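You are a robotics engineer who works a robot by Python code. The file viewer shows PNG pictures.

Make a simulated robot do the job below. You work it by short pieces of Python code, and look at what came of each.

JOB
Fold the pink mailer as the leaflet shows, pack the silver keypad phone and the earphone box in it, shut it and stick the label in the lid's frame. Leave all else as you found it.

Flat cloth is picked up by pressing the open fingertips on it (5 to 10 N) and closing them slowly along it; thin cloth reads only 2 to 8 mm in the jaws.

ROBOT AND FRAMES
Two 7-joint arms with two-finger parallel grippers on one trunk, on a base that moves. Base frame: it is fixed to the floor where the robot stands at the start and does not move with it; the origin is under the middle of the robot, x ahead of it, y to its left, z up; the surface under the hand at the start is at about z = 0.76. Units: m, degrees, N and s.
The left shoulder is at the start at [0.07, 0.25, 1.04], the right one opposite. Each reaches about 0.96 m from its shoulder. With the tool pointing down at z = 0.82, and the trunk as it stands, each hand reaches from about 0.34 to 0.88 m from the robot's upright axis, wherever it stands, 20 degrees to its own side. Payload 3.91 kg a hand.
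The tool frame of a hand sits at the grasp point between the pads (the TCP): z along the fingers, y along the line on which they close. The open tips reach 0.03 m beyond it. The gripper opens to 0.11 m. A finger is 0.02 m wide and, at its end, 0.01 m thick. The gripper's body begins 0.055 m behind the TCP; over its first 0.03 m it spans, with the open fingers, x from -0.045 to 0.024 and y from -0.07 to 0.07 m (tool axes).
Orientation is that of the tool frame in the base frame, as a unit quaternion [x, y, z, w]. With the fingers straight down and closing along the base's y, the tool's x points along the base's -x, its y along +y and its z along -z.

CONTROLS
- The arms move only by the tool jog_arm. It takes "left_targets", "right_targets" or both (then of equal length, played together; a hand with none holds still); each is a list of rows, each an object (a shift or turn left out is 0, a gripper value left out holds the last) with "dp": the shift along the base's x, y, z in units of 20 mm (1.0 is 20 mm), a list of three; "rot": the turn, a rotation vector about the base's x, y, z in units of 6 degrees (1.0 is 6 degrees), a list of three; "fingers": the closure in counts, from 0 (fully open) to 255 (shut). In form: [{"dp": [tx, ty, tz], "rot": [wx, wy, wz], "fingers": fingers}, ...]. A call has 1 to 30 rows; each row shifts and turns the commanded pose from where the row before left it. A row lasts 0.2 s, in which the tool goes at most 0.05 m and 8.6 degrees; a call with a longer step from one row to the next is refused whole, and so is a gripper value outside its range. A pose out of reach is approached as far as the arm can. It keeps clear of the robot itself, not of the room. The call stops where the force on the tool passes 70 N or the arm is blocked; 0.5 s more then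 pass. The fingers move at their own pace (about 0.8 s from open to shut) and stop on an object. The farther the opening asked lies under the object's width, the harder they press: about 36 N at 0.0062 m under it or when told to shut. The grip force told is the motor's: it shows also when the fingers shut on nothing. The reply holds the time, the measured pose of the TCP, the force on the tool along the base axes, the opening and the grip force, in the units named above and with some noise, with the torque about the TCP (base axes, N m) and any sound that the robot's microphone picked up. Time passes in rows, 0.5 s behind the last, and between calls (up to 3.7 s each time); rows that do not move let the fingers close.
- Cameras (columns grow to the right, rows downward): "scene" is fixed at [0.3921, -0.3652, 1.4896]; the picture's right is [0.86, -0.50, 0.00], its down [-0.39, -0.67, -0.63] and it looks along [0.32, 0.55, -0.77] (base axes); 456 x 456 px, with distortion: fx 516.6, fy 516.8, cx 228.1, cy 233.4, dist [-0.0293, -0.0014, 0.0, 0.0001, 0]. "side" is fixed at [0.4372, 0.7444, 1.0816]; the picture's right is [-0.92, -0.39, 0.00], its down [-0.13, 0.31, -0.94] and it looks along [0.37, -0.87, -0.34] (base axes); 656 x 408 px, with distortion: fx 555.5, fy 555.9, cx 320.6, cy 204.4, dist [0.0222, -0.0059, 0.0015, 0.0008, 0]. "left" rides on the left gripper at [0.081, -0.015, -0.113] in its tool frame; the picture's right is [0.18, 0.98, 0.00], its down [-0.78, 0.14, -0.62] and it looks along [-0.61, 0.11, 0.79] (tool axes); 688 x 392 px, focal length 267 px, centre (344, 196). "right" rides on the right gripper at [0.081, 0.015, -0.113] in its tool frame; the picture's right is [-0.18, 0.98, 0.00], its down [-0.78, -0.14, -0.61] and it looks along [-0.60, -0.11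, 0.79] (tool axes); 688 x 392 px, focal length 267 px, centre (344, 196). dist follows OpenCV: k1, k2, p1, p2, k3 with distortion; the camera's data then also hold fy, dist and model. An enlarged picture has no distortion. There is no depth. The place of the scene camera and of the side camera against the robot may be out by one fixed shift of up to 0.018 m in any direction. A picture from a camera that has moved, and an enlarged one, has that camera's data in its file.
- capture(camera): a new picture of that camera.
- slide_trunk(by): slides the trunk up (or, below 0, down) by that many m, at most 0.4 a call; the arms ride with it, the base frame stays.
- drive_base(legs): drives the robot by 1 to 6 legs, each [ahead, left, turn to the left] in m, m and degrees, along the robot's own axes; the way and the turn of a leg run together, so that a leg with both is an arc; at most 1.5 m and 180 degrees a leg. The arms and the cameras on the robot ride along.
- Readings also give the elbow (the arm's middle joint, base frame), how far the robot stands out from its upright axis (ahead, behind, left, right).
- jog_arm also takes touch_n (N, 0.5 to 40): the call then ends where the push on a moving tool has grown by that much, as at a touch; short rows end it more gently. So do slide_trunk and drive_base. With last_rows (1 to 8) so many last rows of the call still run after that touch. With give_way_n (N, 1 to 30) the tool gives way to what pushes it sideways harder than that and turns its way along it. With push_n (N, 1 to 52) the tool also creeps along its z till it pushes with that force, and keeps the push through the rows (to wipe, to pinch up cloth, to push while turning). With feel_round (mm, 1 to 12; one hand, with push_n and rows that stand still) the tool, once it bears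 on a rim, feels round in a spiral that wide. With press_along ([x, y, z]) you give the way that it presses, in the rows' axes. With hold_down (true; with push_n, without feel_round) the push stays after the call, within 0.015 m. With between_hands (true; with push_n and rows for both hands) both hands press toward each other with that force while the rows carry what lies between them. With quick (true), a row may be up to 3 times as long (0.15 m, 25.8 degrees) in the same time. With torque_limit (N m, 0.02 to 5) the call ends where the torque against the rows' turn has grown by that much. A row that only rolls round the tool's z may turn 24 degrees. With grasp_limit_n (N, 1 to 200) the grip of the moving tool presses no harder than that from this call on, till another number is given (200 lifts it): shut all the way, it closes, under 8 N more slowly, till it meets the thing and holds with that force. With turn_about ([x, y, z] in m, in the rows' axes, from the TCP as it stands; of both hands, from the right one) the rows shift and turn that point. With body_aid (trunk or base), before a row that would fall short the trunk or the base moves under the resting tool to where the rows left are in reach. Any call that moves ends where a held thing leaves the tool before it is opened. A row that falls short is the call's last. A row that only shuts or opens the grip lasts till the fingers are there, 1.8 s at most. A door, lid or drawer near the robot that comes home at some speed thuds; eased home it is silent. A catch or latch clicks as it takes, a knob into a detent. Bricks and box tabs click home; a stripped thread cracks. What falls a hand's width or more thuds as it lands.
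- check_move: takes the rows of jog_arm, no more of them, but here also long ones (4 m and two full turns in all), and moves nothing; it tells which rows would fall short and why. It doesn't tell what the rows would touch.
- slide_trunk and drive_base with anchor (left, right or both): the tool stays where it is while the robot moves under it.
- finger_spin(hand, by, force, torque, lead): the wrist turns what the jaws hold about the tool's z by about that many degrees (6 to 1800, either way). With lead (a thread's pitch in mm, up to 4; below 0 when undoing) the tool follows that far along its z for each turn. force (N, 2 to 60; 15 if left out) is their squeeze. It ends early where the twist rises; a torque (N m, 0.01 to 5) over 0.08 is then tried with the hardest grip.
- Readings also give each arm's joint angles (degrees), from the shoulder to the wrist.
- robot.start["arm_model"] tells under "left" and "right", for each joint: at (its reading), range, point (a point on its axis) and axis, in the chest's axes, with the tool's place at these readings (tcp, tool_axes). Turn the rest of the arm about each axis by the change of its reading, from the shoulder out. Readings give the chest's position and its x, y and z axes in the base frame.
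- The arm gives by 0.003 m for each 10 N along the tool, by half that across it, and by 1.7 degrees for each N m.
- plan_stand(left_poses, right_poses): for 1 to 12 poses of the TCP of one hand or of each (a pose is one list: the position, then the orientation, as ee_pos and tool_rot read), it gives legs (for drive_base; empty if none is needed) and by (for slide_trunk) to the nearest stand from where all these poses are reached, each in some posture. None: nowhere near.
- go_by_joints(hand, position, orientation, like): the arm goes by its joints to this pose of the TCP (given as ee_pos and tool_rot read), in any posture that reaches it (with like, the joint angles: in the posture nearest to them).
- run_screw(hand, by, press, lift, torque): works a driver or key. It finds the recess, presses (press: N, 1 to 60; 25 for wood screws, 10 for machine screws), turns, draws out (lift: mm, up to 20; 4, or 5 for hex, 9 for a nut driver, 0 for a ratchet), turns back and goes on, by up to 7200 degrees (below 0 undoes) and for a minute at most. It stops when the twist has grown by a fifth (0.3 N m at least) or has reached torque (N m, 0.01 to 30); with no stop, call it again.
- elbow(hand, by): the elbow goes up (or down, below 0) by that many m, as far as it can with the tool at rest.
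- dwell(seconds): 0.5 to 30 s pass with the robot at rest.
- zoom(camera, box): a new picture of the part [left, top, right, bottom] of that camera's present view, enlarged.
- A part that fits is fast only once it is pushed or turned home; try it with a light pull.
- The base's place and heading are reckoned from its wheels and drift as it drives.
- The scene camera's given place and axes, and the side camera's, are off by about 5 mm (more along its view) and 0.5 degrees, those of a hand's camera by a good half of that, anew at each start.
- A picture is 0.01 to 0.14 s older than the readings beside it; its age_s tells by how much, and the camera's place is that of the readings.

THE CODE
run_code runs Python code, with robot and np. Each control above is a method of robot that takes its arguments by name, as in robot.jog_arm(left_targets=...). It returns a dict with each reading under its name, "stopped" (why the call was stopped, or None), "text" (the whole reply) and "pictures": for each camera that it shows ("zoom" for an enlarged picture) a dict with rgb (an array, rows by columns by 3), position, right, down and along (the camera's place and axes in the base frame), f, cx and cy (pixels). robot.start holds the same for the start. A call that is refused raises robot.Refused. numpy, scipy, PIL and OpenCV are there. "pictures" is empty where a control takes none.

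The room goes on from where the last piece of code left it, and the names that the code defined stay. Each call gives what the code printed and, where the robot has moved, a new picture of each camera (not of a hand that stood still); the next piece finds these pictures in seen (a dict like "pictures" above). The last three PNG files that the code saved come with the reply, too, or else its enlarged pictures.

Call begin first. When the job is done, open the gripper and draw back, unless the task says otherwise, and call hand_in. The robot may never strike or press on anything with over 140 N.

Request:
begin()

```text
The code runs in /workdir/runs/start0.
t: 0.0
left_ee_pos: [0.5891, 0.1677, 0.9738]
left_tool_rot: [0.0, 1.0, 0.0, -0.001]
left_contact_force: [-0.2, 1.0, -0.8]
left_torque: [0.0, 0.0, -0.01]
left_width: 0.11
left_gripper_force: 0.1
left_joint angles: [83.2, 33.4, -61.4, 98.0, 87.4, -115.3, 62.5]
left_elbow: [0.4092, 0.455, 1.01]
right_ee_pos: [0.4532, -0.215, 0.9073]
right_tool_rot: [0.0, 1.0, 0.0, 0.0]
right_contact_force: [1.0, 0.6, 0.2]
right_torque: [-0.02, 0.0, 0.02]
right_width: 0.1099
right_gripper_force: 0.1
right_joint angles: [68.8, 47.5, -54.3, 126.3, -90.4, 114.0, -105.8]
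right_elbow: [0.3351, -0.5338, 0.9506]
trunk travel left (down, up): [-0.475, 0.465]
robot x, y, heading: [-0.0027, 0.0032, 0.3]
stands out: [0.643, 0.29, 0.54, 0.616]
chest position: [0.0048, 0.0009, 1.0395]
chest axes: [[1.0, 0.0, -0.004], [0.0, 1.0, 0.0003], [0.004, -0.0003, 1.0]]
at 0 s; pictures: scene, right, left, side
```

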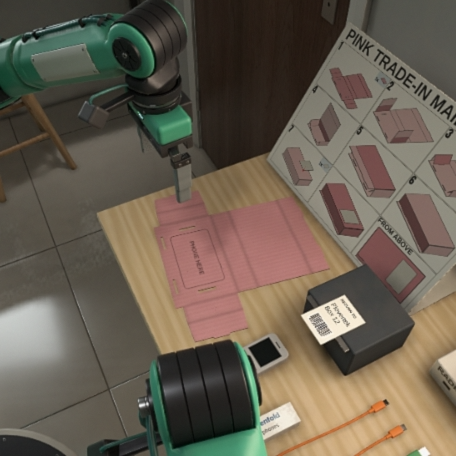

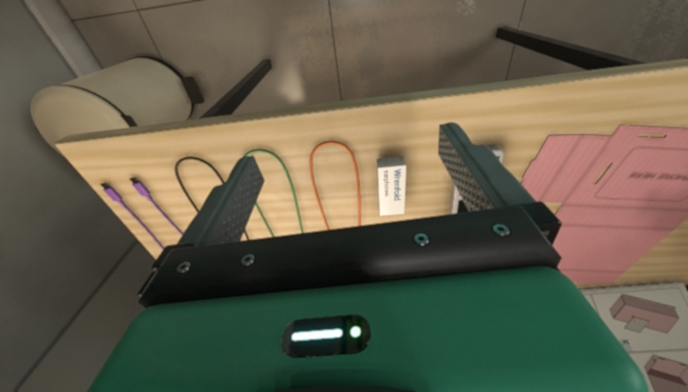

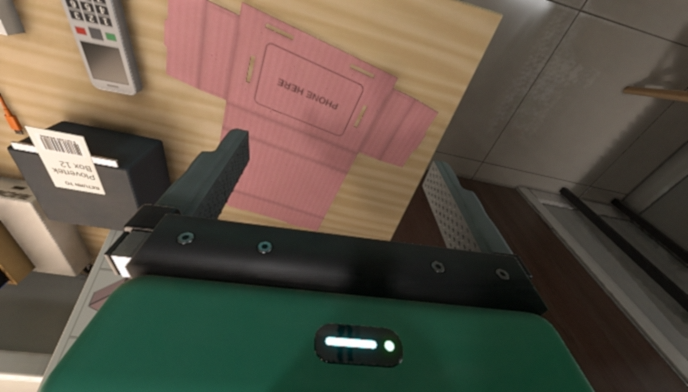

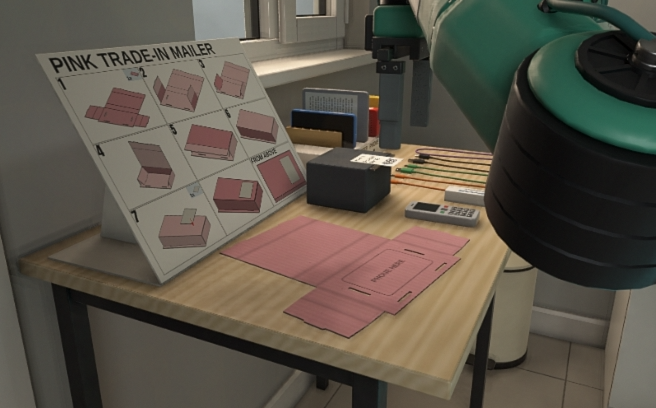

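```python
from PIL import Image
import cv2
def save(p,name):
    Image.fromarray(np.asarray(p['rgb']).astype(np.uint8)).save(name)
r=robot.zoom(camera='side',box=[30,30,320,290]); save(r['pictures']['zoom'],'a.png'); print(r['text'])
r=robot.zoom(camera='scene',box=[260,20,456,320]); save(r['pictures']['zoom'],'b.png')
r=robot.zoom(camera='scene',box=[140,180,340,350]); save(r['pictures']['zoom'],'c.png')
print(robot.start.keys())
print(robot.start['arm_model'])
```

```text
1.59 times; it has an f, cx and cy of its own
dict_keys(['stopped', 'text', 't', 'left_ee_pos', 'left_tool_rot', 'left_contact_force', 'left_torque', 'left_width', 'left_gripper_force', 'left_joint angles', 'left_elbow', 'right_ee_pos', 'right_tool_rot', 'right_contact_force', 'right_torque', 'right_width', 'right_gripper_force', 'right_joint angles', 'right_elbow', 'trunk travel left (down, up)', 'robot x, y, heading', 'stands out', 'chest position', 'chest axes', 'pictures', 'arm_model'])
{'left': {'at': [83.22, 33.45, -61.38, 98.04, 87.35, -115.28, 62.53], 'range': [[-66.0, 170.0], [-23.0, 147.0], [-147.0, 147.0], [2.0, 144.0], [-164.0, 164.0], [-115.0, 115.0], [-172.0, 172.0]], 'point': [[0.0659, 0.1747, 0.0005], [0.0659, 0.2503, 0.0005], [0.1654, 0.3164, -0.0109], [0.4082, 0.4561, -0.0292], [0.4751, 0.37, 0.021], [0.5793, 0.1682, 0.1292], [0.5797, 0.1681, 0.0742]], 'axis': [[0.0, -1.0, 0.0003], [0.1142, 0.0003, 0.9935], [-0.829, -0.5511, 0.0955], [0.162, -0.4, -0.9021], [-0.4141, 0.8022, -0.4301], [-0.8872, -0.4613, -0.006], [-0.0069, 0.0002, 1.0]], 'slides': [False, False, False, False, False, False, False], 'tcp': [0.5806, 0.1681, -0.0608], 'tool_axes': [[-1.0, 0.0001, -0.0069], [0.0001, 1.0, -0.0002], [0.0069, -0.0002, -1.0]]}, 'right': {'at': [68.76, 47.53, -54.32, 126.28, -90.45, 114.05, -105.84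], 'range': [[-66.0, 170.0], [-23.0, 147.0], [-147.0, 147.0], [2.0, 144.0], [-164.0, 164.0], [-115.0, 115.0], [-172.0, 172.0]], 'point': [[0.0659, -0.1741, 0.0006], [0.0659, -0.2497, 0.0007], [0.1415, -0.3382, -0.0284], [0.3334, -0.5338, -0.0895], [0.3818, -0.4351, -0.0411], [0.4439, -0.2141, 0.0617], [0.4442, -0.2141, 0.0067]], 'axis': [[0.0, -1.0, 0.0003], [-0.3586, -0.0003, -0.9335], [0.6303, -0.7377, -0.2419], [-0.1103, -0.3936, 0.9127], [0.2465, 0.8787, 0.4087], [-0.962, 0.2731, -0.007], [0.0071, -0.0006, -1.0]], 'slides': [False, False, False, False, False, False, False], 'tcp': [0.4452, -0.2142, -0.1283], 'tool_axes': [[-1.0, 0.0001, -0.0071], [0.0001, 1.0, -0.0006], [0.0071, -0.0006, -1.0]]}}
at 0 s; pictures: a.png, b.png, c.png
```

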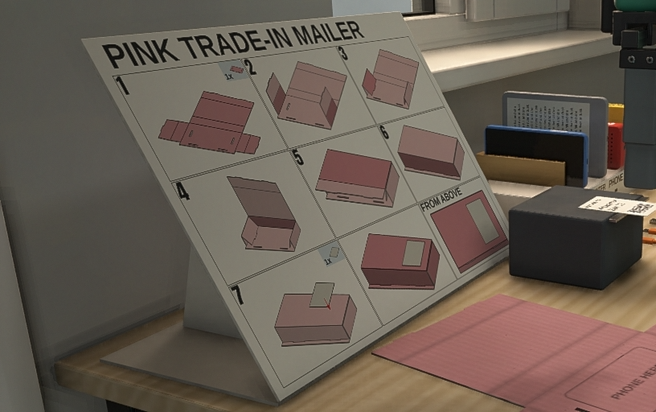

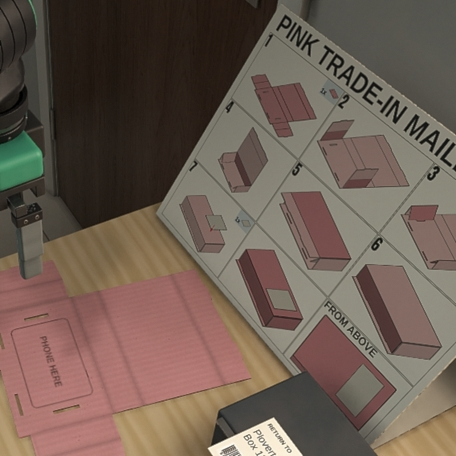

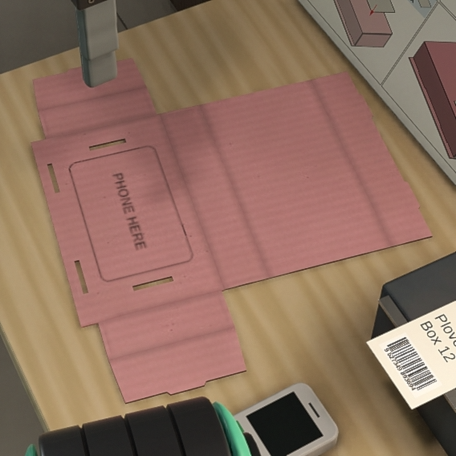

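```python
def zs(cam,box,name=None):
    r=robot.zoom(camera=cam,box=box); p=r['pictures']['zoom']
    if name: save(p,name)
    return p
ims=[]
for b in [[75,62,165,132],[135,55,225,125],[190,50,270,112],[105,130,195,200]]:
    ims.append(zs('side',b)['rgb'])
print([i.shape for i in ims])
def grid(ims,nc,name,sc=1):
    h=max(i.shape[0] for i in ims); w=max(i.shape[1] for i in ims)
    nr=(len(ims)+nc-1)//nc
    G=np.zeros((nr*h,nc*w,3),np.uint8)
    for k,i in enumerate(ims):
        G[(k//nc)*h:(k//nc)*h+i.shape[0],(k%nc)*w:(k%nc)*w+i.shape[1]]=i
    if sc!=1: G=cv2.resize(G,None,fx=sc,fy=sc,interpolation=cv2.INTER_CUBIC)
    Image.fromarray(G).save(name)
grid(ims,2,'a.png')
ims=[]
for b in [[165,110,255,175],[220,95,295,155],[140,185,230,260],[200,145,310,225]]:
    ims.append(zs('side',b)['rgb'])
grid(ims,2,'b.png')
ims=[]
for b in [[320,55,395,130],[365,85,440,160],[405,140,456,205],[295,95,355,155],[340,135,405,205],[390,185,456,260]]:
    ims.append(zs('scene',b)['rgb'])
grid(ims,3,'c.png')
```

```text
[(412, 656, 3), (412, 656, 3), (412, 656, 3), (412, 656, 3)]
at 0 s; pictures: a.png, b.png, c.png
```

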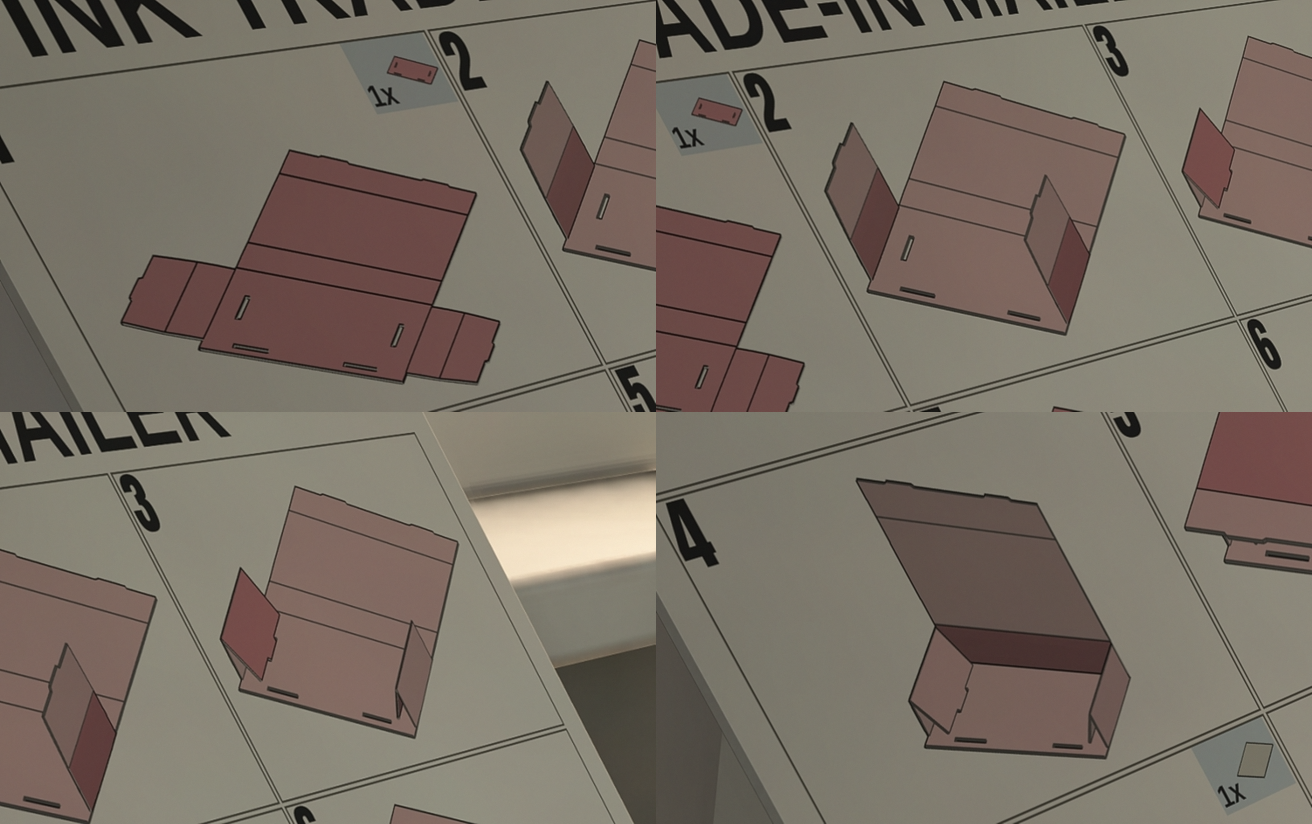

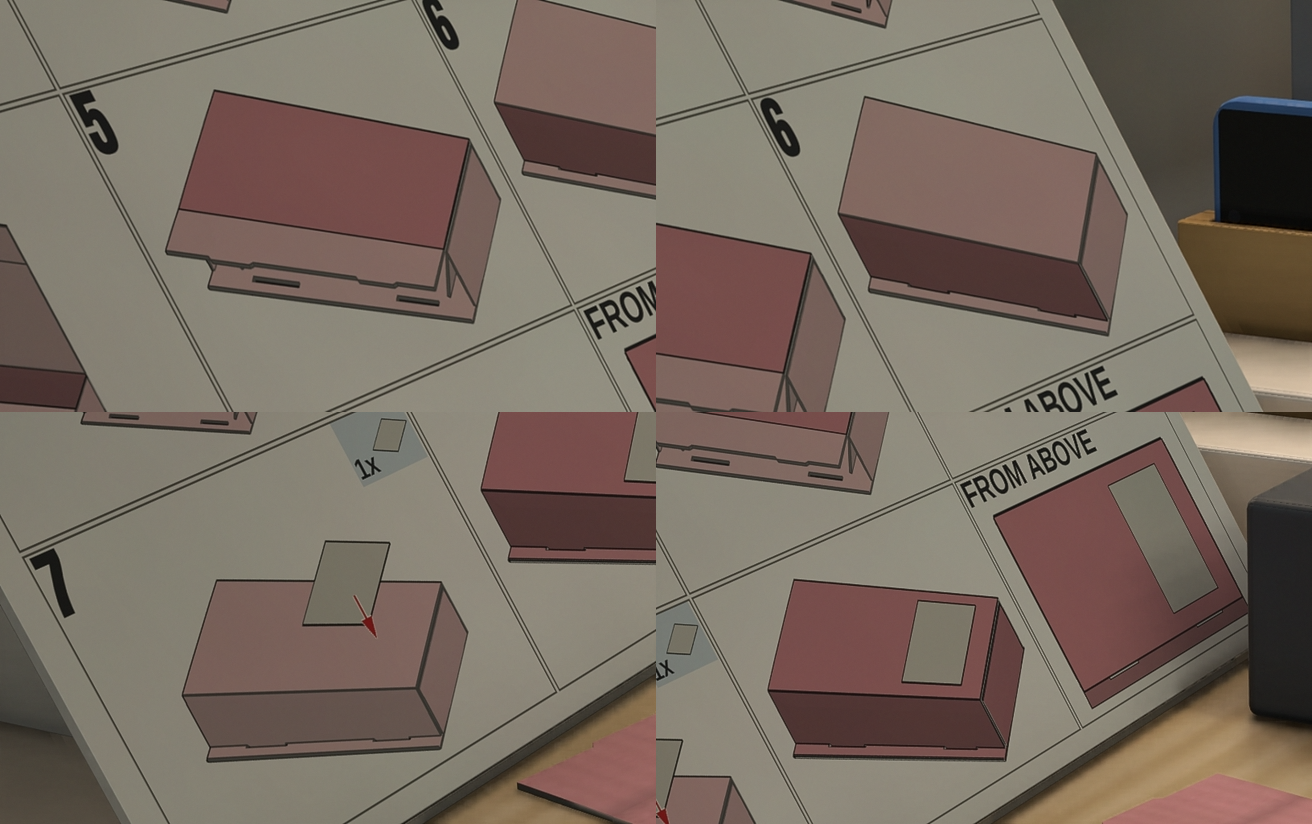

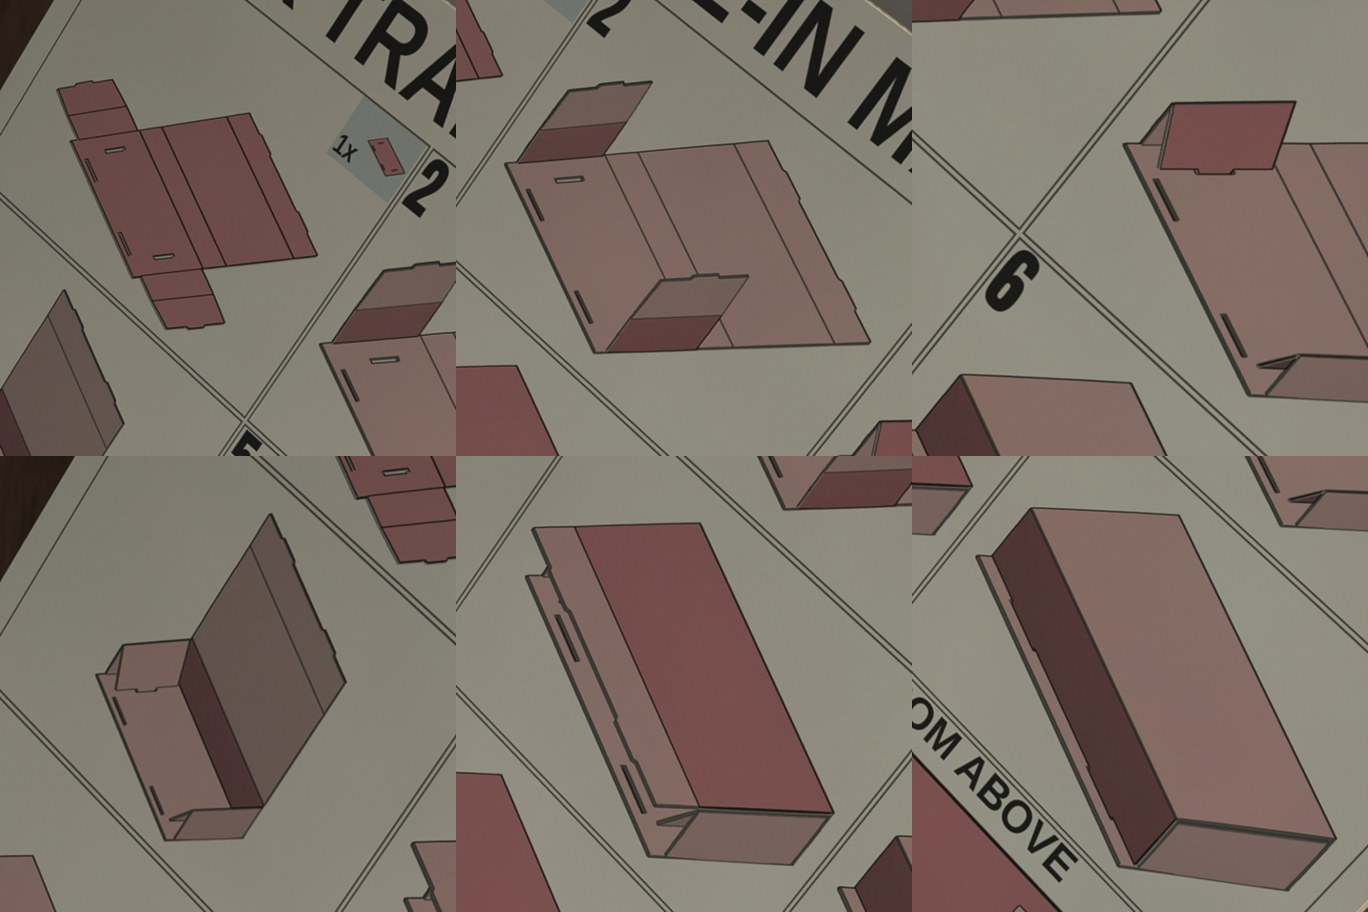

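```python
S=robot.start['pictures']
for k,p in S.items(): print(k,{a:(np.round(b,4).tolist() if not isinstance(b,str) else b) for a,b in p.items() if a!='rgb'})
Z={}
Z['l']=zs('left',[150,0,460,240],'a.png')
Z['s']=zs('side',[210,205,490,350],'b.png')
Z['sc']=zs('scene',[140,180,340,350])
print({a:(np.round(b,4).tolist() if not isinstance(b,str) else b) for a,b in Z['l'].items() if a!='rgb'})
zs('side',[280,70,500,235],'c.png')
```

```text
scene {'position': [0.3921, -0.3652, 1.4896], 'right': [0.8648, -0.5021, 0.0], 'down': [-0.3886, -0.6694, -0.6331], 'along': [0.3179, 0.5476, -0.774], 'f': 516.6, 'cx': 228.1, 'cy': 233.4, 'fy': 516.8, 'dist': [-0.0293, -0.0014, 0.0, 0.0001, 0.0], 'model': 'radial', 'age_s': 0.055}
right {'position': [0.371, -0.2003, 1.0193], 'right': [0.1763, 0.9844, 0.0007], 'down': [0.7757, -0.1394, 0.6155], 'along': [0.606, -0.108, -0.7881], 'f': 266.8, 'cx': 344.0, 'cy': 196.0, 'age_s': 0.045}
left {'position': [0.5078, 0.1532, 1.0884], 'right': [-0.1779, 0.984, 0.0007], 'down': [0.775, 0.1397, 0.6163], 'along': [0.6064, 0.1102, -0.7876], 'f': 266.8, 'cx': 344.0, 'cy': 196.0, 'age_s': 0.047}
side {'position': [0.4372, 0.7444, 1.0816], 'right': [-0.9198, -0.3923, 0.0], 'down': [-0.1333, 0.3125, -0.9405], 'along': [0.369, -0.8651, -0.3397], 'f': 555.5, 'cx': 320.6, 'cy': 204.4, 'fy': 555.9, 'dist': [0.0222, -0.0059, 0.0015, 0.0008, 0.0], 'model': 'radial', 'age_s': 0.09}
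{'position': [0.5078, 0.1532, 1.0884], 'right': [-0.1779, 0.984, 0.0007], 'down': [0.775, 0.1397, 0.6163], 'along': [0.6064, 0.1102, -0.7876], 'f': 435.8, 'cx': 407.7, 'cy': 320.1, 'age_s': 0.047}
at 0 s; pictures: a.png, b.png, c.png
```

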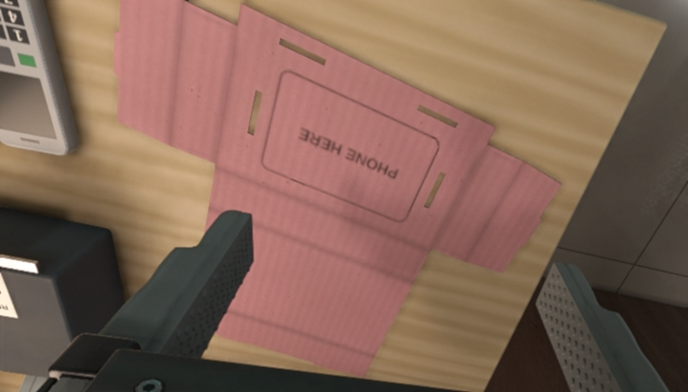

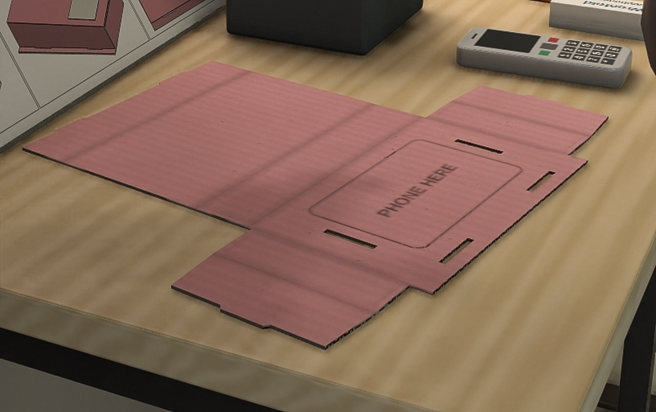

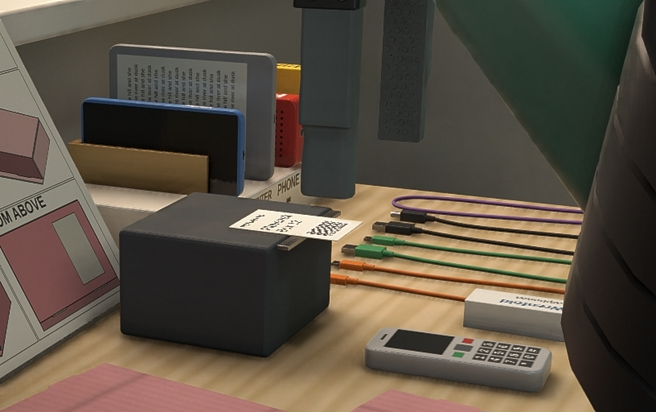

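```python
from scipy.spatial.transform import Rotation as Rot
def ray(p,u,v):
    f=p['f']; fy=p.get('fy',f)
    x=(u-p['cx'])/f; y=(v-p['cy'])/fy
    if 'dist' in p and p['dist'] is not None:
        K=np.array([[f,0,p['cx']],[0,fy,p['cy']],[0,0,1.]])
        q=cv2.undistortPoints(np.array([[[u,v]]],float),K,np.array(p['dist'],float))[0,0]; x,y=q
    d=x*np.array(p['right'])+y*np.array(p['down'])+np.array(p['along'])
    return np.array(p['position'],float),d/np.linalg.norm(d)
def onz(p,u,v,z):
    o,d=ray(p,u,v); return o+d*(z-o[2])/d[2]
def proj(p,X):
    X=np.atleast_2d(X)-np.array(p['position'])
    c=np.stack([X@np.array(p['right']),X@np.array(p['down']),X@np.array(p['along'])],1)
    x=c[:,0]/c[:,2]; y=c[:,1]/c[:,2]
    if 'dist' in p and p['dist'] is not None:
        k1,k2,p1,p2,k3=p['dist']; r2=x*x+y*y; g=1+k1*r2+k2*r2**2+k3*r2**3
        x,y=x*g+2*p1*x*y+p2*(r2+2*x*x), y*g+p1*(r2+2*y*y)+2*p2*x*y
    return np.stack([x*p['f']+p['cx'],y*p.get('fy',p['f'])+p['cy']],1)
def tri(*obs):
    A=np.zeros((3,3));b=np.zeros(3);R=[]
    for p,u,v in obs:
        o,d=ray(p,u,v); M=np.eye(3)-np.outer(d,d); A+=M;b+=M@o;R.append((o,M))
    X=np.linalg.solve(A,b)
    return X,[round(float(np.linalg.norm(M@(X-o))),4) for o,M in R]
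np.set_printoptions(precision=4,suppress=True,linewidth=160)
pts={'baseFL':((494,127),(433,292),(33,141)),
'baseFR':((242,4),(587,160),(81,326)),
'Lflap_front':((561,183),(327,346),(34,80)),
'Lflap_back':((503,272),(172,286),(135,59)),
'Rflap_back':((118,120),(479,86),(246,371)),
'baseBL':((432,250),(250,229),(160,113)),
'baseBR':((215,163),(425,117),(224,290)),
}
for k,(a,b,c) in pts.items():
    print(k,tri((Z['l'],*a),(Z['s'],*b),(Z['sc'],*c)), onz(Z['l'],*a,.762),onz(Z['s'],*b,.762),onz(Z['sc'],*c,.762))
for k,b,c in [('lidL',(23,148),(349,72)),('lidR',(213,61),(431,237)),('Rflapfront',(608,117),(125,402))]:
    print(k,tri((Z['s'],*b),(Z['sc'],*c)),onz(Z['sc'],*c,.762))
```

```text
baseFL (array([0.576 , 0.227 , 0.7654]), [0.0012, 0.0057, 0.0045]) [0.5779 0.228  0.762 ] [0.5712 0.2236 0.762 ] [0.5815 0.231  0.762 ]
baseFR (array([0.5347, 0.0559, 0.7642]), [0.0028, 0.0053, 0.0028]) [0.5374 0.0567 0.762 ] [0.5302 0.0503 0.762 ] [0.5379 0.0565 0.762 ]
Lflap_front (array([0.6054, 0.288 , 0.7653]), [0.0014, 0.0053, 0.0042]) [0.6076 0.2904 0.762 ] [0.6012 0.285  0.762 ] [0.6107 0.2918 0.762 ]
Lflap_back (array([0.69  , 0.2684, 0.7643]), [0.0021, 0.0051, 0.0048]) [0.6917 0.2715 0.762 ] [0.6857 0.2666 0.762 ] [0.6961 0.2706 0.762 ]
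Rflap_back (array([ 0.6183, -0.0334,  0.7627]), [0.0023, 0.0042, 0.0025]) [ 0.6202 -0.0321  0.762 ] [ 0.6144 -0.0355  0.762 ] [ 0.6211 -0.0335  0.762 ]
baseBL (array([0.6788, 0.2034, 0.7647]), [0.0021, 0.0057, 0.0046]) [0.6815 0.2057 0.762 ] [0.6742 0.2009 0.762 ] [0.6848 0.2059 0.762 ]
baseBR (array([0.6371, 0.0306, 0.7638]), [0.0023, 0.0054, 0.0042]) [0.6389 0.0319 0.762 ] [0.6325 0.0272 0.762 ] [0.642  0.0313 0.762 ]
lidL (array([0.8397, 0.1616, 0.7638]), [0.0046, 0.0046]) [0.8461 0.1659 0.762 ]
lidR (array([ 0.7966, -0.0091,  0.7637]), [0.0038, 0.0038]) [ 0.8019 -0.0067  0.762 ]
Rflapfront (array([ 0.5326, -0.0139,  0.7641]), [0.004, 0.004]) [ 0.5372 -0.0123  0.762 ]
at 0 s; pictures: none, as the robot has not moved
```

```python
ims=[zs('side',b)['rgb'] for b in [[275,285,385,350],[210,225,320,290],[380,220,490,290],[340,265,450,335]]]
grid(ims,2,'a.png')
ims=[zs('scene',b)['rgb'] for b in [[180,280,260,350],[260,190,340,280],[145,185,225,265],[290,280,380,370]]]
grid(ims,2,'b.png')
```

```text
at 0 s; pictures: a.png, b.png
```

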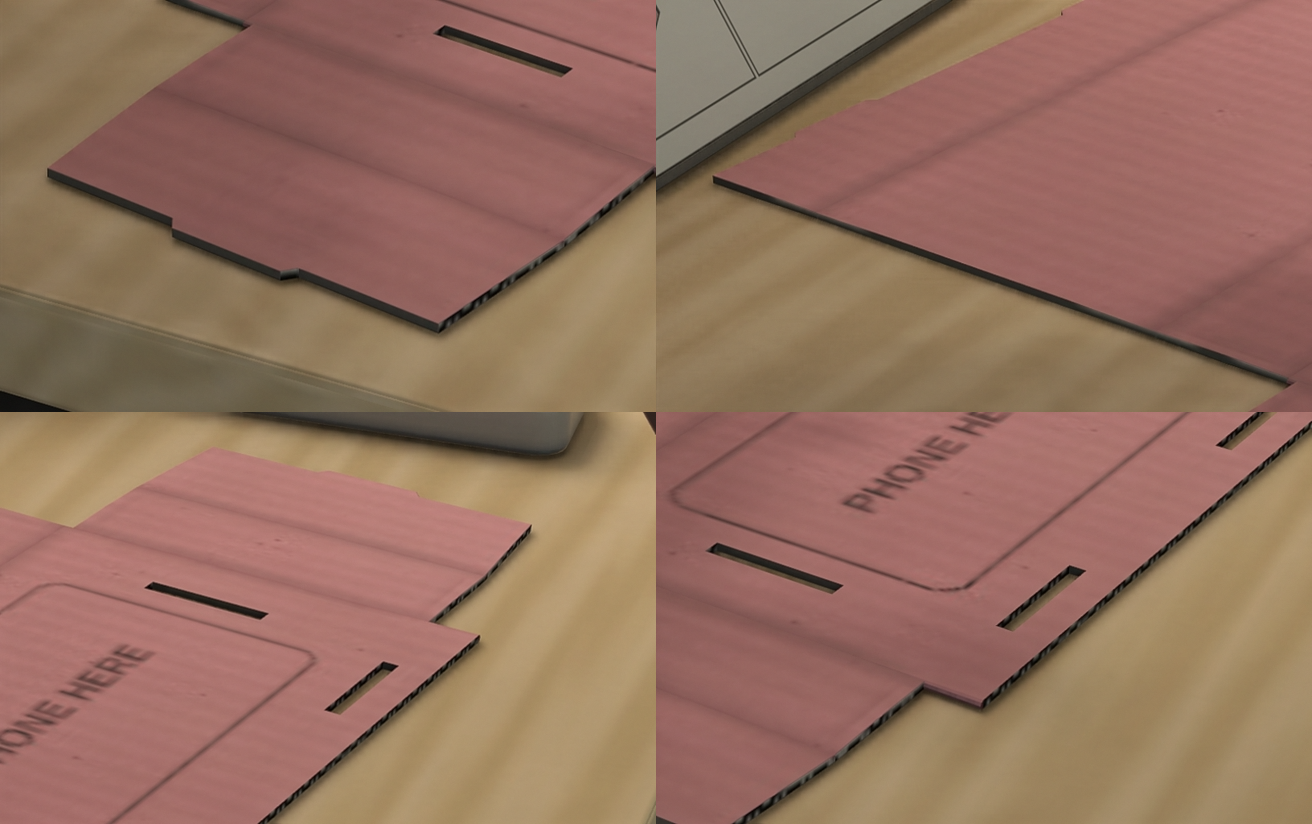

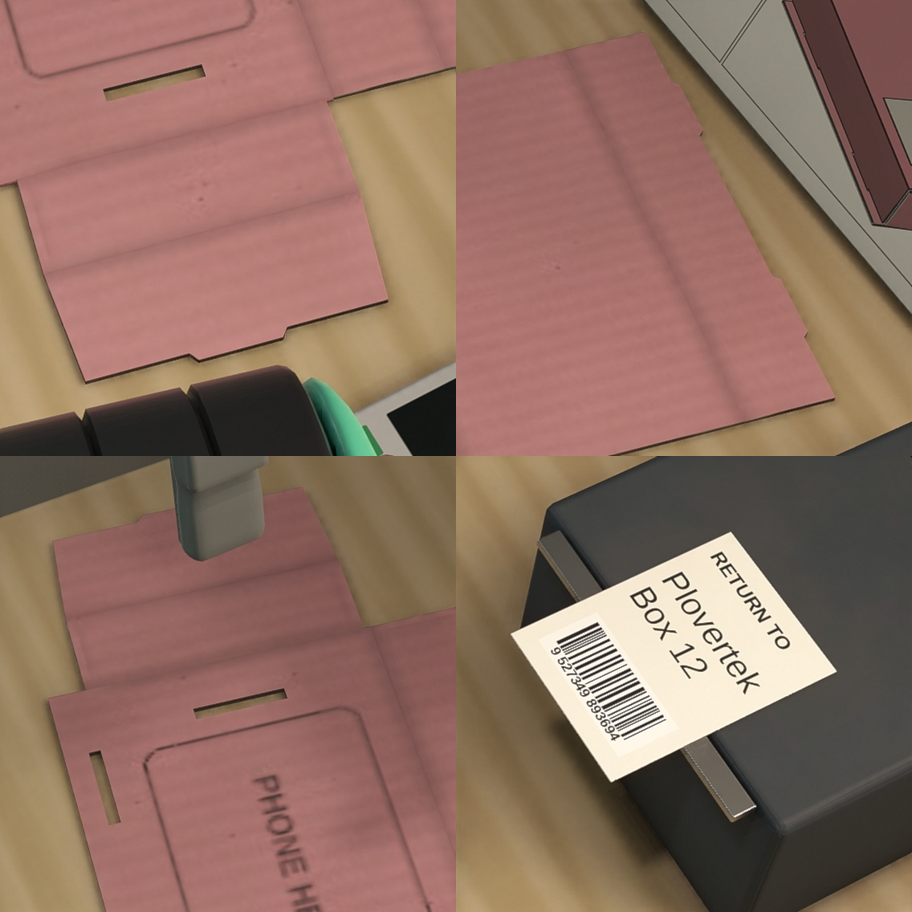

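```python
st=dict(robot.start)
def upd(r):
    for k,v in r.items():
        if k not in('pictures',): st[k]=v
    return r
def pose(h): return np.array(st[h+'_ee_pos'],float), Rot.from_quat(st[h+'_tool_rot'])
def Rdown(yaw=0): return Rot.from_euler('z',yaw,degrees=True)*Rot.from_quat([0,1,0,0])
def rows_to(p0,R0,p1,R1,step=0.03,ang=7,n=None,f=None):
    dp=np.array(p1)-p0; rv=(R1*R0.inv()).as_rotvec(degrees=True)
    if n is None: n=max(1,int(np.ceil(max(np.linalg.norm(dp)/step,np.linalg.norm(rv)/ang))))
    rows=[]
    for i in range(n):
        d={'dp':(dp/n/0.02).tolist(),'rot':(rv/n/6).tolist()}
        if f is not None: d['fingers']=int(f)
        rows.append(d)
    return rows
def brief(r,hs=('left','right')):
    for h in hs:
        p,R=pose(h); M=R.as_matrix()
        print(h,'p',p,'z',M[:,2].round(3),'y',M[:,1].round(3),'F',st[h+'_contact_force'],'T',st[h+'_torque'],'w',st[h+'_width'],'g',st[h+'_gripper_force'])
    extra=[l for l in r['text'].split('\n') if not any(l.startswith(s) for s in('t:','left_','right_','trunk travel','robot x','stands out','chest '))]
    if r.get('stopped') or extra: print('  >>',r.get('stopped'),extra)
def run(h,rows,quiet=False,**kw):
    r=None
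    for i in range(0,len(rows),30):
        r=upd(robot.jog_arm(**{h+'_targets':rows[i:i+30]},**kw))
        if r['stopped']: break
    if not quiet or r['stopped']: brief(r,(h,))
    return r
def path(h,wps,step=0.03,ang=7,f=None,quiet=False,**kw):
    p,R=pose(h); rows=[]
    for w in wps:
        p1=np.array(w[0],float) if w[0] is not None else p; R1=w[1] if len(w)>1 and w[1] is not None else R
        rows+=rows_to(p,R,p1,R1,step,ang,f=f); p,R=p1,R1
    return run(h,rows,quiet=quiet,**kw)
def mv(h,p=None,R=None,**kw): return path(h,[(p,R)],**kw)
def chk(h,wps):
    p,R=pose(h); rows=[]
    for p1,R1 in wps:
        rows+=rows_to(p,R,p1,R1,n=1); p,R=np.array(p1),R1
    r=robot.check_move(**{h+'_targets':rows}); print(r['text']); return r
def grip(h,f,**kw): return run(h,[{'fingers':int(f)}],**kw)
def cap(c):
    return robot.capture(camera=c)['pictures'][c]
def ortho(p,z,x0,x1,y0,y1,res=0.0005):
    xs=np.arange(x1,x0,-res); ys=np.arange(y1,y0,-res)
    X,Y=np.meshgrid(xs,ys,indexing='ij')
    uv=proj(p,np.stack([X.ravel(),Y.ravel(),np.full(X.size,z)],1)).reshape(*X.shape,2).astype(np.float32)
    return cv2.remap(np.asarray(p['rgb']),uv[...,0],uv[...,1],cv2.INTER_CUBIC)
Rt=Rot.from_euler('y',20,degrees=True)*Rdown(0)
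print(Rt.as_matrix())
chk('left',[([0.62,0.13,0.93],Rt)])
```

```text
[[-0.9397  0.     -0.342 ]
 [ 0.      1.      0.    ]
 [ 0.342   0.     -0.9397]]
every row is in reach
at 0 s; pictures: scene, side
```

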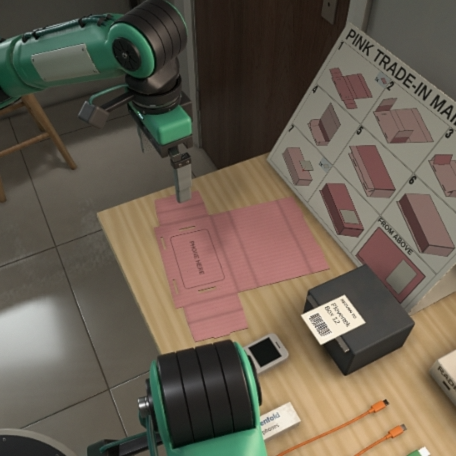

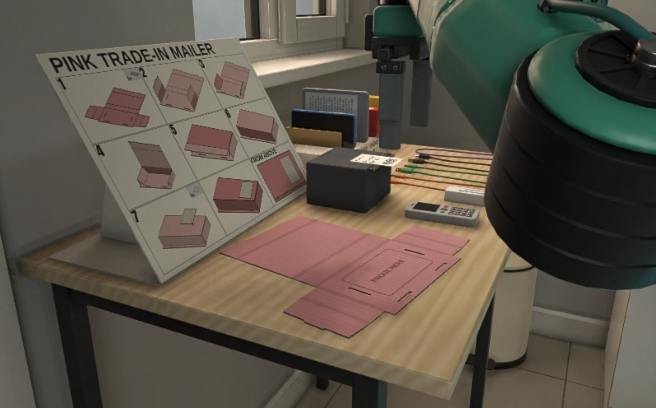

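```python
r=upd(robot.slide_trunk(by=0.17)); print(r['text'])
r=mv('left',[0.62,0.13,0.95],Rt); print(r['text'])
p=cap('left'); V1=p
Image.fromarray(ortho(p,0.763,0.45,0.9,-0.15,0.35)).save('a.png')
```

```text
t: 2.7
left_ee_pos: [0.5887, 0.1666, 1.1436]
left_tool_rot: [0.0, 1.0, 0.001, -0.001]
left_contact_force: [0.0, -0.5, 0.3]
left_torque: [0.04, 0.01, -0.03]
left_width: 0.11
left_gripper_force: 0.0
left_joint angles: [83.3, 33.4, -61.4, 98.0, 87.5, -115.4, 62.6]
left_elbow: [0.4089, 0.4529, 1.1774]
right_ee_pos: [0.4525, -0.2144, 1.077]
right_tool_rot: [0.0, 1.0, 0.0, 0.0]
right_contact_force: [0.2, 0.4, -0.1]
right_torque: [-0.03, -0.02, -0.02]
right_width: 0.1099
right_gripper_force: 0.0
right_joint angles: [68.9, 47.5, -54.4, 126.2, -90.3, 114.0, -105.8]
right_elbow: [0.3376, -0.5335, 1.1179]
trunk travel left (down, up): [-0.645, 0.295]
robot x, y, heading: [-0.0027, 0.0032, 0.3]
stands out: [0.644, 0.29, 0.539, 0.617]
chest position: [0.006, -0.0002, 1.2085]
chest axes: [[1.0, 0.0, -0.0043], [0.0, 1.0, 0.0003], [0.0043, -0.0003, 1.0]]
left p [0.6203 0.1301 0.9502] z [-0.339 -0.002 -0.941] y [-0.     1.    -0.002] F [-0.1, -0.4, 0.1] T [-0.01, -0.02, 0.0] w 0.11 g 0.0
  >> None ["left joints allow a turn about the tool's z of: [220.0, -120.0]"]
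t: 5.2
left_ee_pos: [0.6203, 0.1301, 0.9502]
left_tool_rot: [0.0, 0.985, -0.001, -0.172]
left_contact_force: [-0.1, -0.4, 0.1]
left_torque: [-0.01, -0.02, 0.0]
left_width: 0.11
left_gripper_force: 0.0
left_joint angles: [78.8, 25.8, -83.8, 77.2, 95.3, -101.2, 52.4]
left_elbow: [0.431, 0.407, 1.1429]
right_ee_pos: [0.4512, -0.2153, 1.0782]
right_tool_rot: [0.0, 1.0, 0.0, 0.0]
right_contact_force: [0.0, 0.7, -0.1]
right_torque: [0.01, -0.01, -0.01]
right_width: 0.1099
right_gripper_force: 0.2
right_joint angles: [68.6, 47.7, -54.6, 126.4, -90.6, 113.7, -105.9]
right_elbow: [0.3355, -0.5385, 1.121]
left joints allow a turn about the tool's z of: [220.0, -120.0]
trunk travel left (down, up): [-0.645, 0.295]
robot x, y, heading: [-0.0027, 0.0032, 0.3]
stands out: [0.75, 0.29, 0.483, 0.618]
chest position: [0.0054, 0.0001, 1.2118]
chest axes: [[1.0, 0.0, -0.0041], [0.0, 1.0, 0.0005], [0.0041, -0.0005, 1.0]]
at 5 s; pictures: scene, right, left, side, a.png
```

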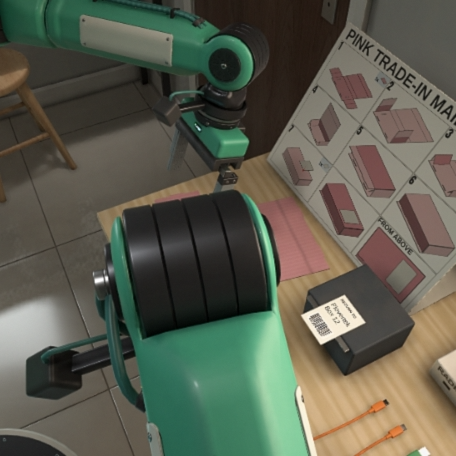

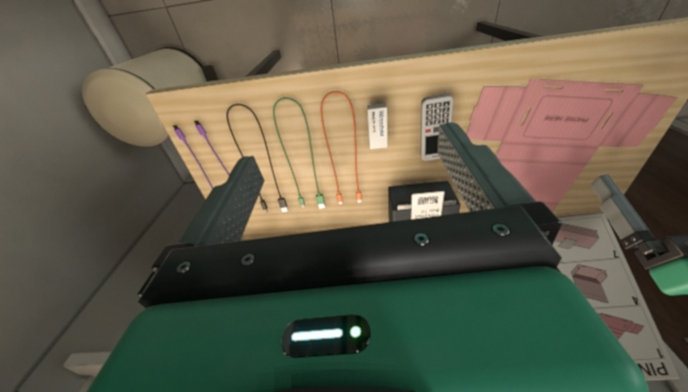

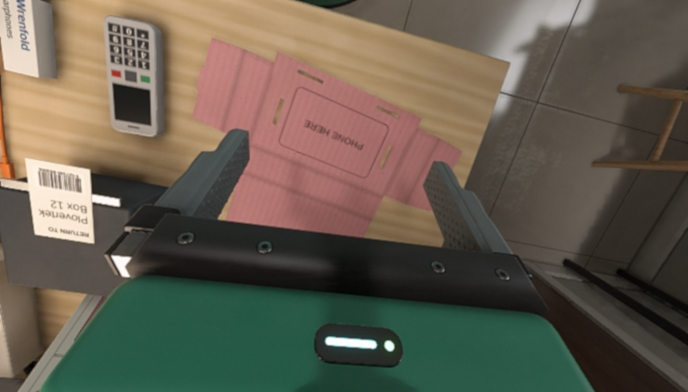

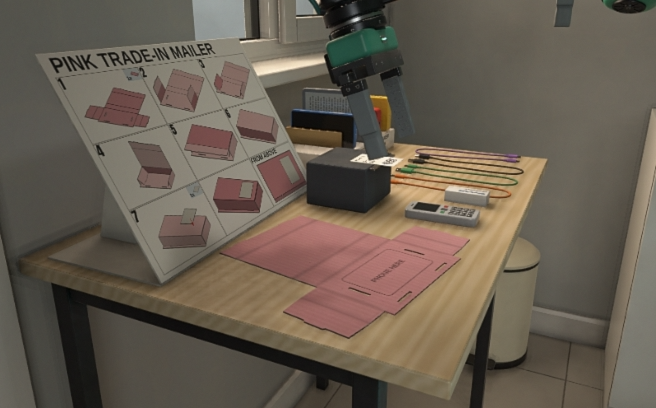

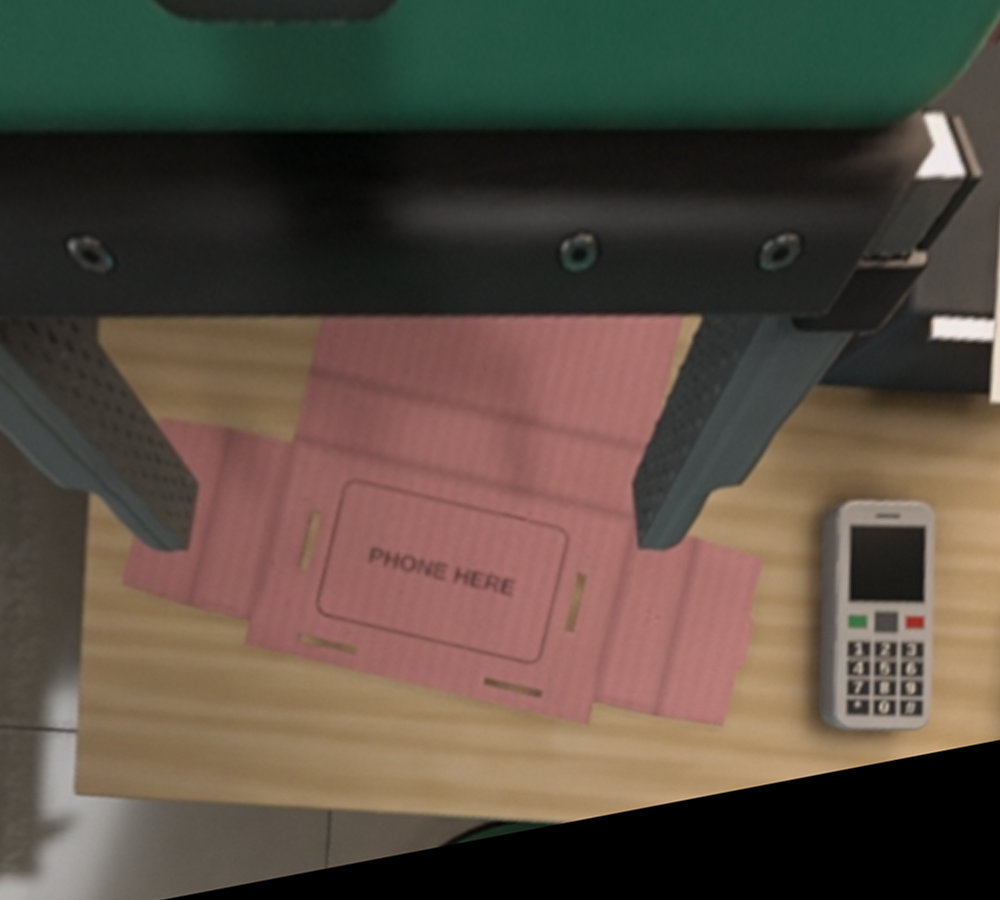

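```python
r=mv('left',[0.675,0.12,0.95],Rot.from_euler('z',-13,degrees=True)*Rt)
class Fr:
    def __init__(s,o,yaw):
        s.o=np.array(o,float); s.yaw=yaw; a=np.radians(yaw); s.U=np.array([np.cos(a),np.sin(a),0]); s.W=np.array([-np.sin(a),np.cos(a),0]); s.Z=np.array([0,0,1.])
    def P(s,u,w,z): return np.array([s.o[0],s.o[1],0])+u*s.U+w*s.W+z*s.Z
    def inv(s,X): d=np.array(X)-np.array([s.o[0],s.o[1],0]); return np.array([d@s.U,d@s.W,d[2]])
def orthoF(p,F,z,u0,u1,w0,w1,res=0.00025,tick=0.01,name=None):
    us=np.arange(u1,u0,-res); ws=np.arange(w1,w0,-res)
    A,B=np.meshgrid(us,ws,indexing='ij')
    X=np.array([F.o[0],F.o[1],z])+A.reshape(-1,1)*F.U+B.reshape(-1,1)*F.W
    uv=proj(p,X).reshape(*A.shape,2).astype(np.float32)
    im=cv2.remap(np.asarray(p['rgb']),uv[...,0],uv[...,1],cv2.INTER_CUBIC).copy()
    for u in np.arange(np.ceil(u0/tick)*tick,u1,tick):
        r_=int(round((u1-u)/res))
        cv2.putText(im,'%d'%round(u*1000),(0,r_+4),0,0.38,(0,0,255),1)
        for w in np.arange(np.ceil(w0/tick)*tick,w1,tick):
            c_=int(round((w1-w)/res)); cv2.circle(im,(c_,r_),1,(0,0,255),-1)
    for w in np.arange(np.ceil(w0/tick)*tick,w1,tick):
        cv2.putText(im,'%d'%round(w*1000),(int(round((w1-w)/res))-12,12),0,0.38,(0,0,255),1)
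    if name: Image.fromarray(im).save(name)
    return im
def zoomat(cam,X,half,name=None):
    p=cap(cam); u,v=proj(p,X)[0]; H,W=p['rgb'].shape[:2]
    hw=half; hh=half*H/W
    u=min(max(u,hw),W-hw); v=min(max(v,hh),H-hh)
    return zs(cam,[int(u-hw),int(v-hh),int(u+hw),int(v+hh)],name)
F=Fr([0.557,0.142],-13.2)   # origin: middle of base's front edge
V2=zoomat('left',F.P(0.05,0,0.763),150)
orthoF(V2,F,0.763,-0.02,0.17,-0.17,0.17,name='a.png');
```

```text
left p [0.6728 0.121  0.9529] z [-0.339  0.082 -0.937] y [0.227 0.974 0.004] F [0.2, -0.4, 0.7] T [-0.01, -0.05, -0.02] w 0.11 g 0.0
  >> None ["left joints allow a turn about the tool's z of: [200.0, -140.0]"]
at 6 s; pictures: scene, left, side, a.png
```

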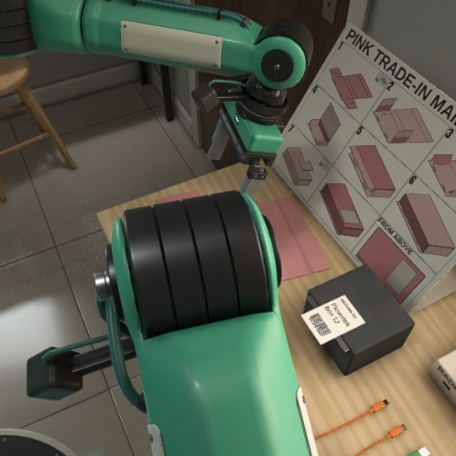

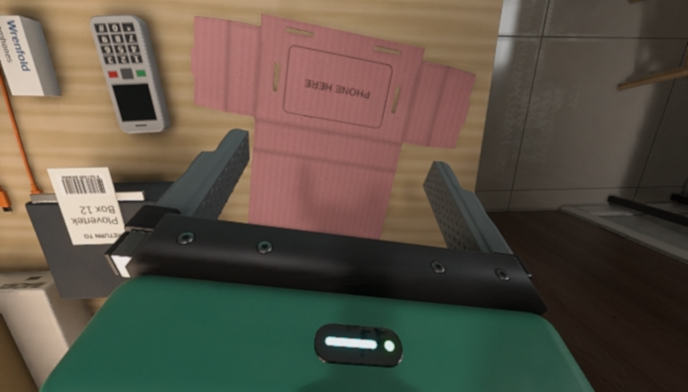

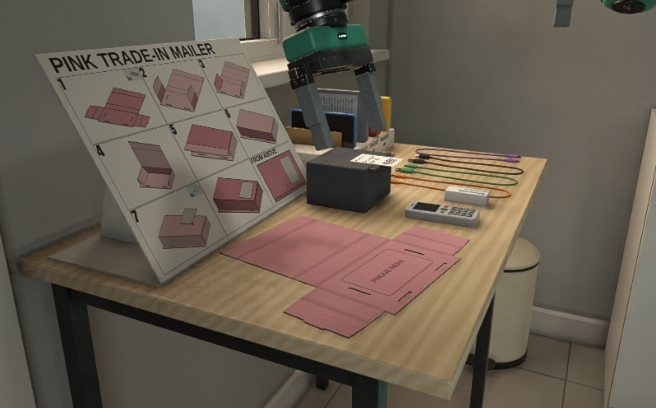

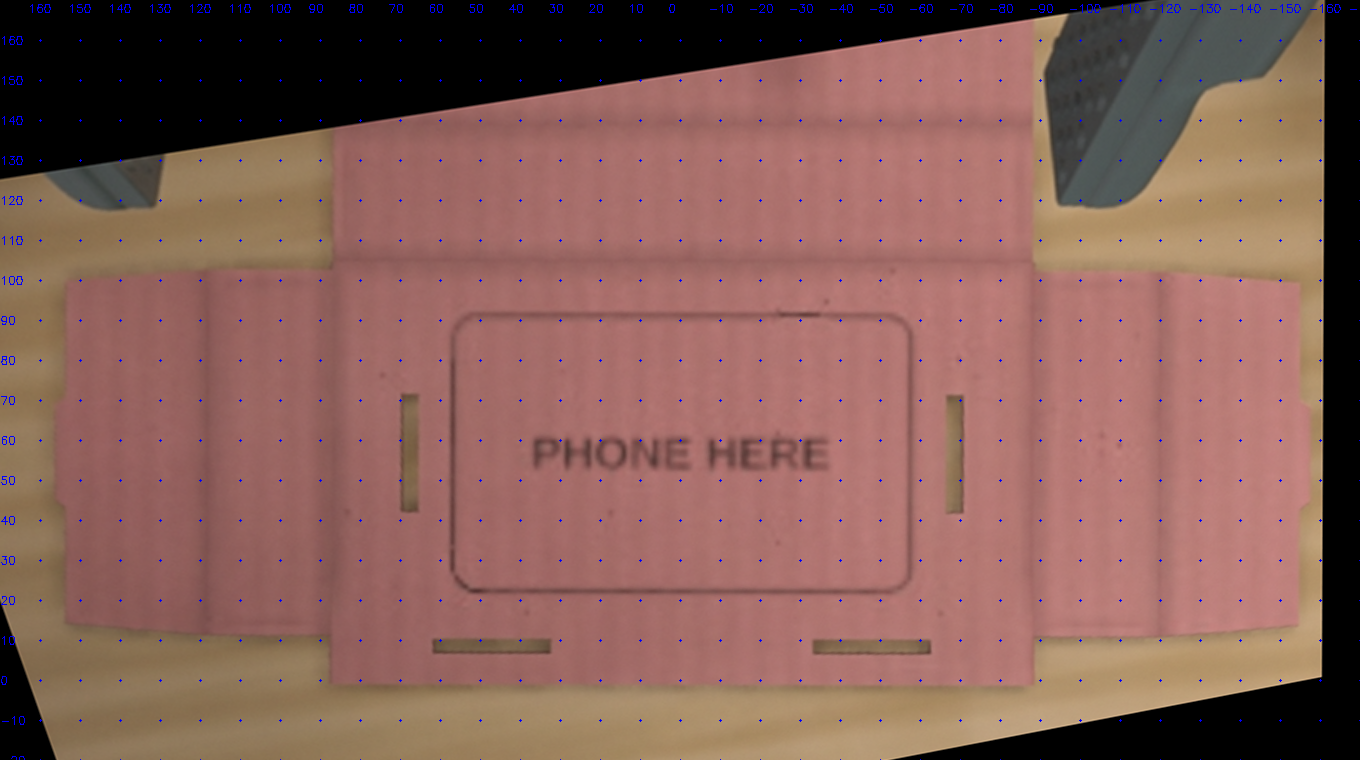

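```python
F=Fr(F.P(-0.001,-0.0005,0),-13.2)
def Rside(F,cam,tilt=0,pitch=0):
    # closing axis along U; cam=+1 camera on +W side; tilt>0: hand's body leans toward +W ; pitch>0: body leans toward +U
    R=Rdown(F.yaw-90*cam)
    return Rot.from_rotvec(np.radians(pitch)*F.W)*Rot.from_rotvec(-np.radians(tilt)*F.U)*R
def Rfront(F,cam=-1,tilt=0,pitch=0):
    # closing axis along W; cam=-1 camera on the robot's side
    R=Rdown(F.yaw+(0 if cam<0 else 180))
    return Rot.from_rotvec(np.radians(pitch)*F.W)*Rot.from_rotvec(-np.radians(tilt)*F.U)*R
def tcp(tip,R,d=0.03): return np.array(tip)-d*R.as_matrix()[:,2]
def tip(h,d=0.03):
    p,R=pose(h); return p+d*R.as_matrix()[:,2]
print(Rside(F,1,30).as_matrix(),F.W)
for h,w,cam in [('left',0.1,1),('right',-0.1,-1),('right',0.1,1),('right',0.1,-1),('left',-0.1,-1),('left',-0.1,1)]:
    for seq in ([0,20,35,50,65],[0,-20,-35,-50,-65]):
        print(h,w,cam,seq)
        if h=='right' and w>0: continue
        chk(h,[(tcp(F.P(0.057,w,0.79),Rside(F,cam,t)),Rside(F,cam,t)) for t in seq])
```

```text
[[ 0.1978  0.9736 -0.1142]
 [ 0.8431 -0.2284 -0.4868]
 [-0.5     0.     -0.866 ]] [0.2284 0.9736 0.    ]
left 0.1 1 [0, 20, 35, 50, 65]
every row is in reach
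left 0.1 1 [0, -20, -35, -50, -65]
every row is in reach
right -0.1 -1 [0, 20, 35, 50, 65]
right hand would fall short: row 1, 2, 3, 4, 5 (row 1: joint 7 at its end (1 is at the shoulder); short by 0.044 m and 9.0 degrees; no clear posture reaches the last pose from here; it does with the base 0.071 m ahead and 0.071 to the left and the trunk moved by -0.15; it does with the tool turned by [19.0, -14.0, 19.0] degrees about the base axes; with body_aid the robot looks for a place from which the rows are in reach)
right -0.1 -1 [0, -20, -35, -50, -65]
right hand would fall short: row 1, 2, 3, 4, 5 (row 1: joint 7 at its end (1 is at the shoulder); short by 0.044 m and 9.0 degrees; another posture of the arm reaches the last pose; with body_aid the robot looks for a place from which the rows are in reach)
right 0.1 1 [0, 20, 35, 50, 65]
right 0.1 1 [0, -20, -35, -50, -65]
right 0.1 -1 [0, 20, 35, 50, 65]
right 0.1 -1 [0, -20, -35, -50, -65]
left -0.1 -1 [0, 20, 35, 50, 65]
every row is in reach
left -0.1 -1 [0, -20, -35, -50, -65]
every row is in reach
left -0.1 1 [0, 20, 35, 50, 65]
every row is in reach
left -0.1 1 [0, -20, -35, -50, -65]
every row is in reach
at 6 s; pictures: scene, side
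```

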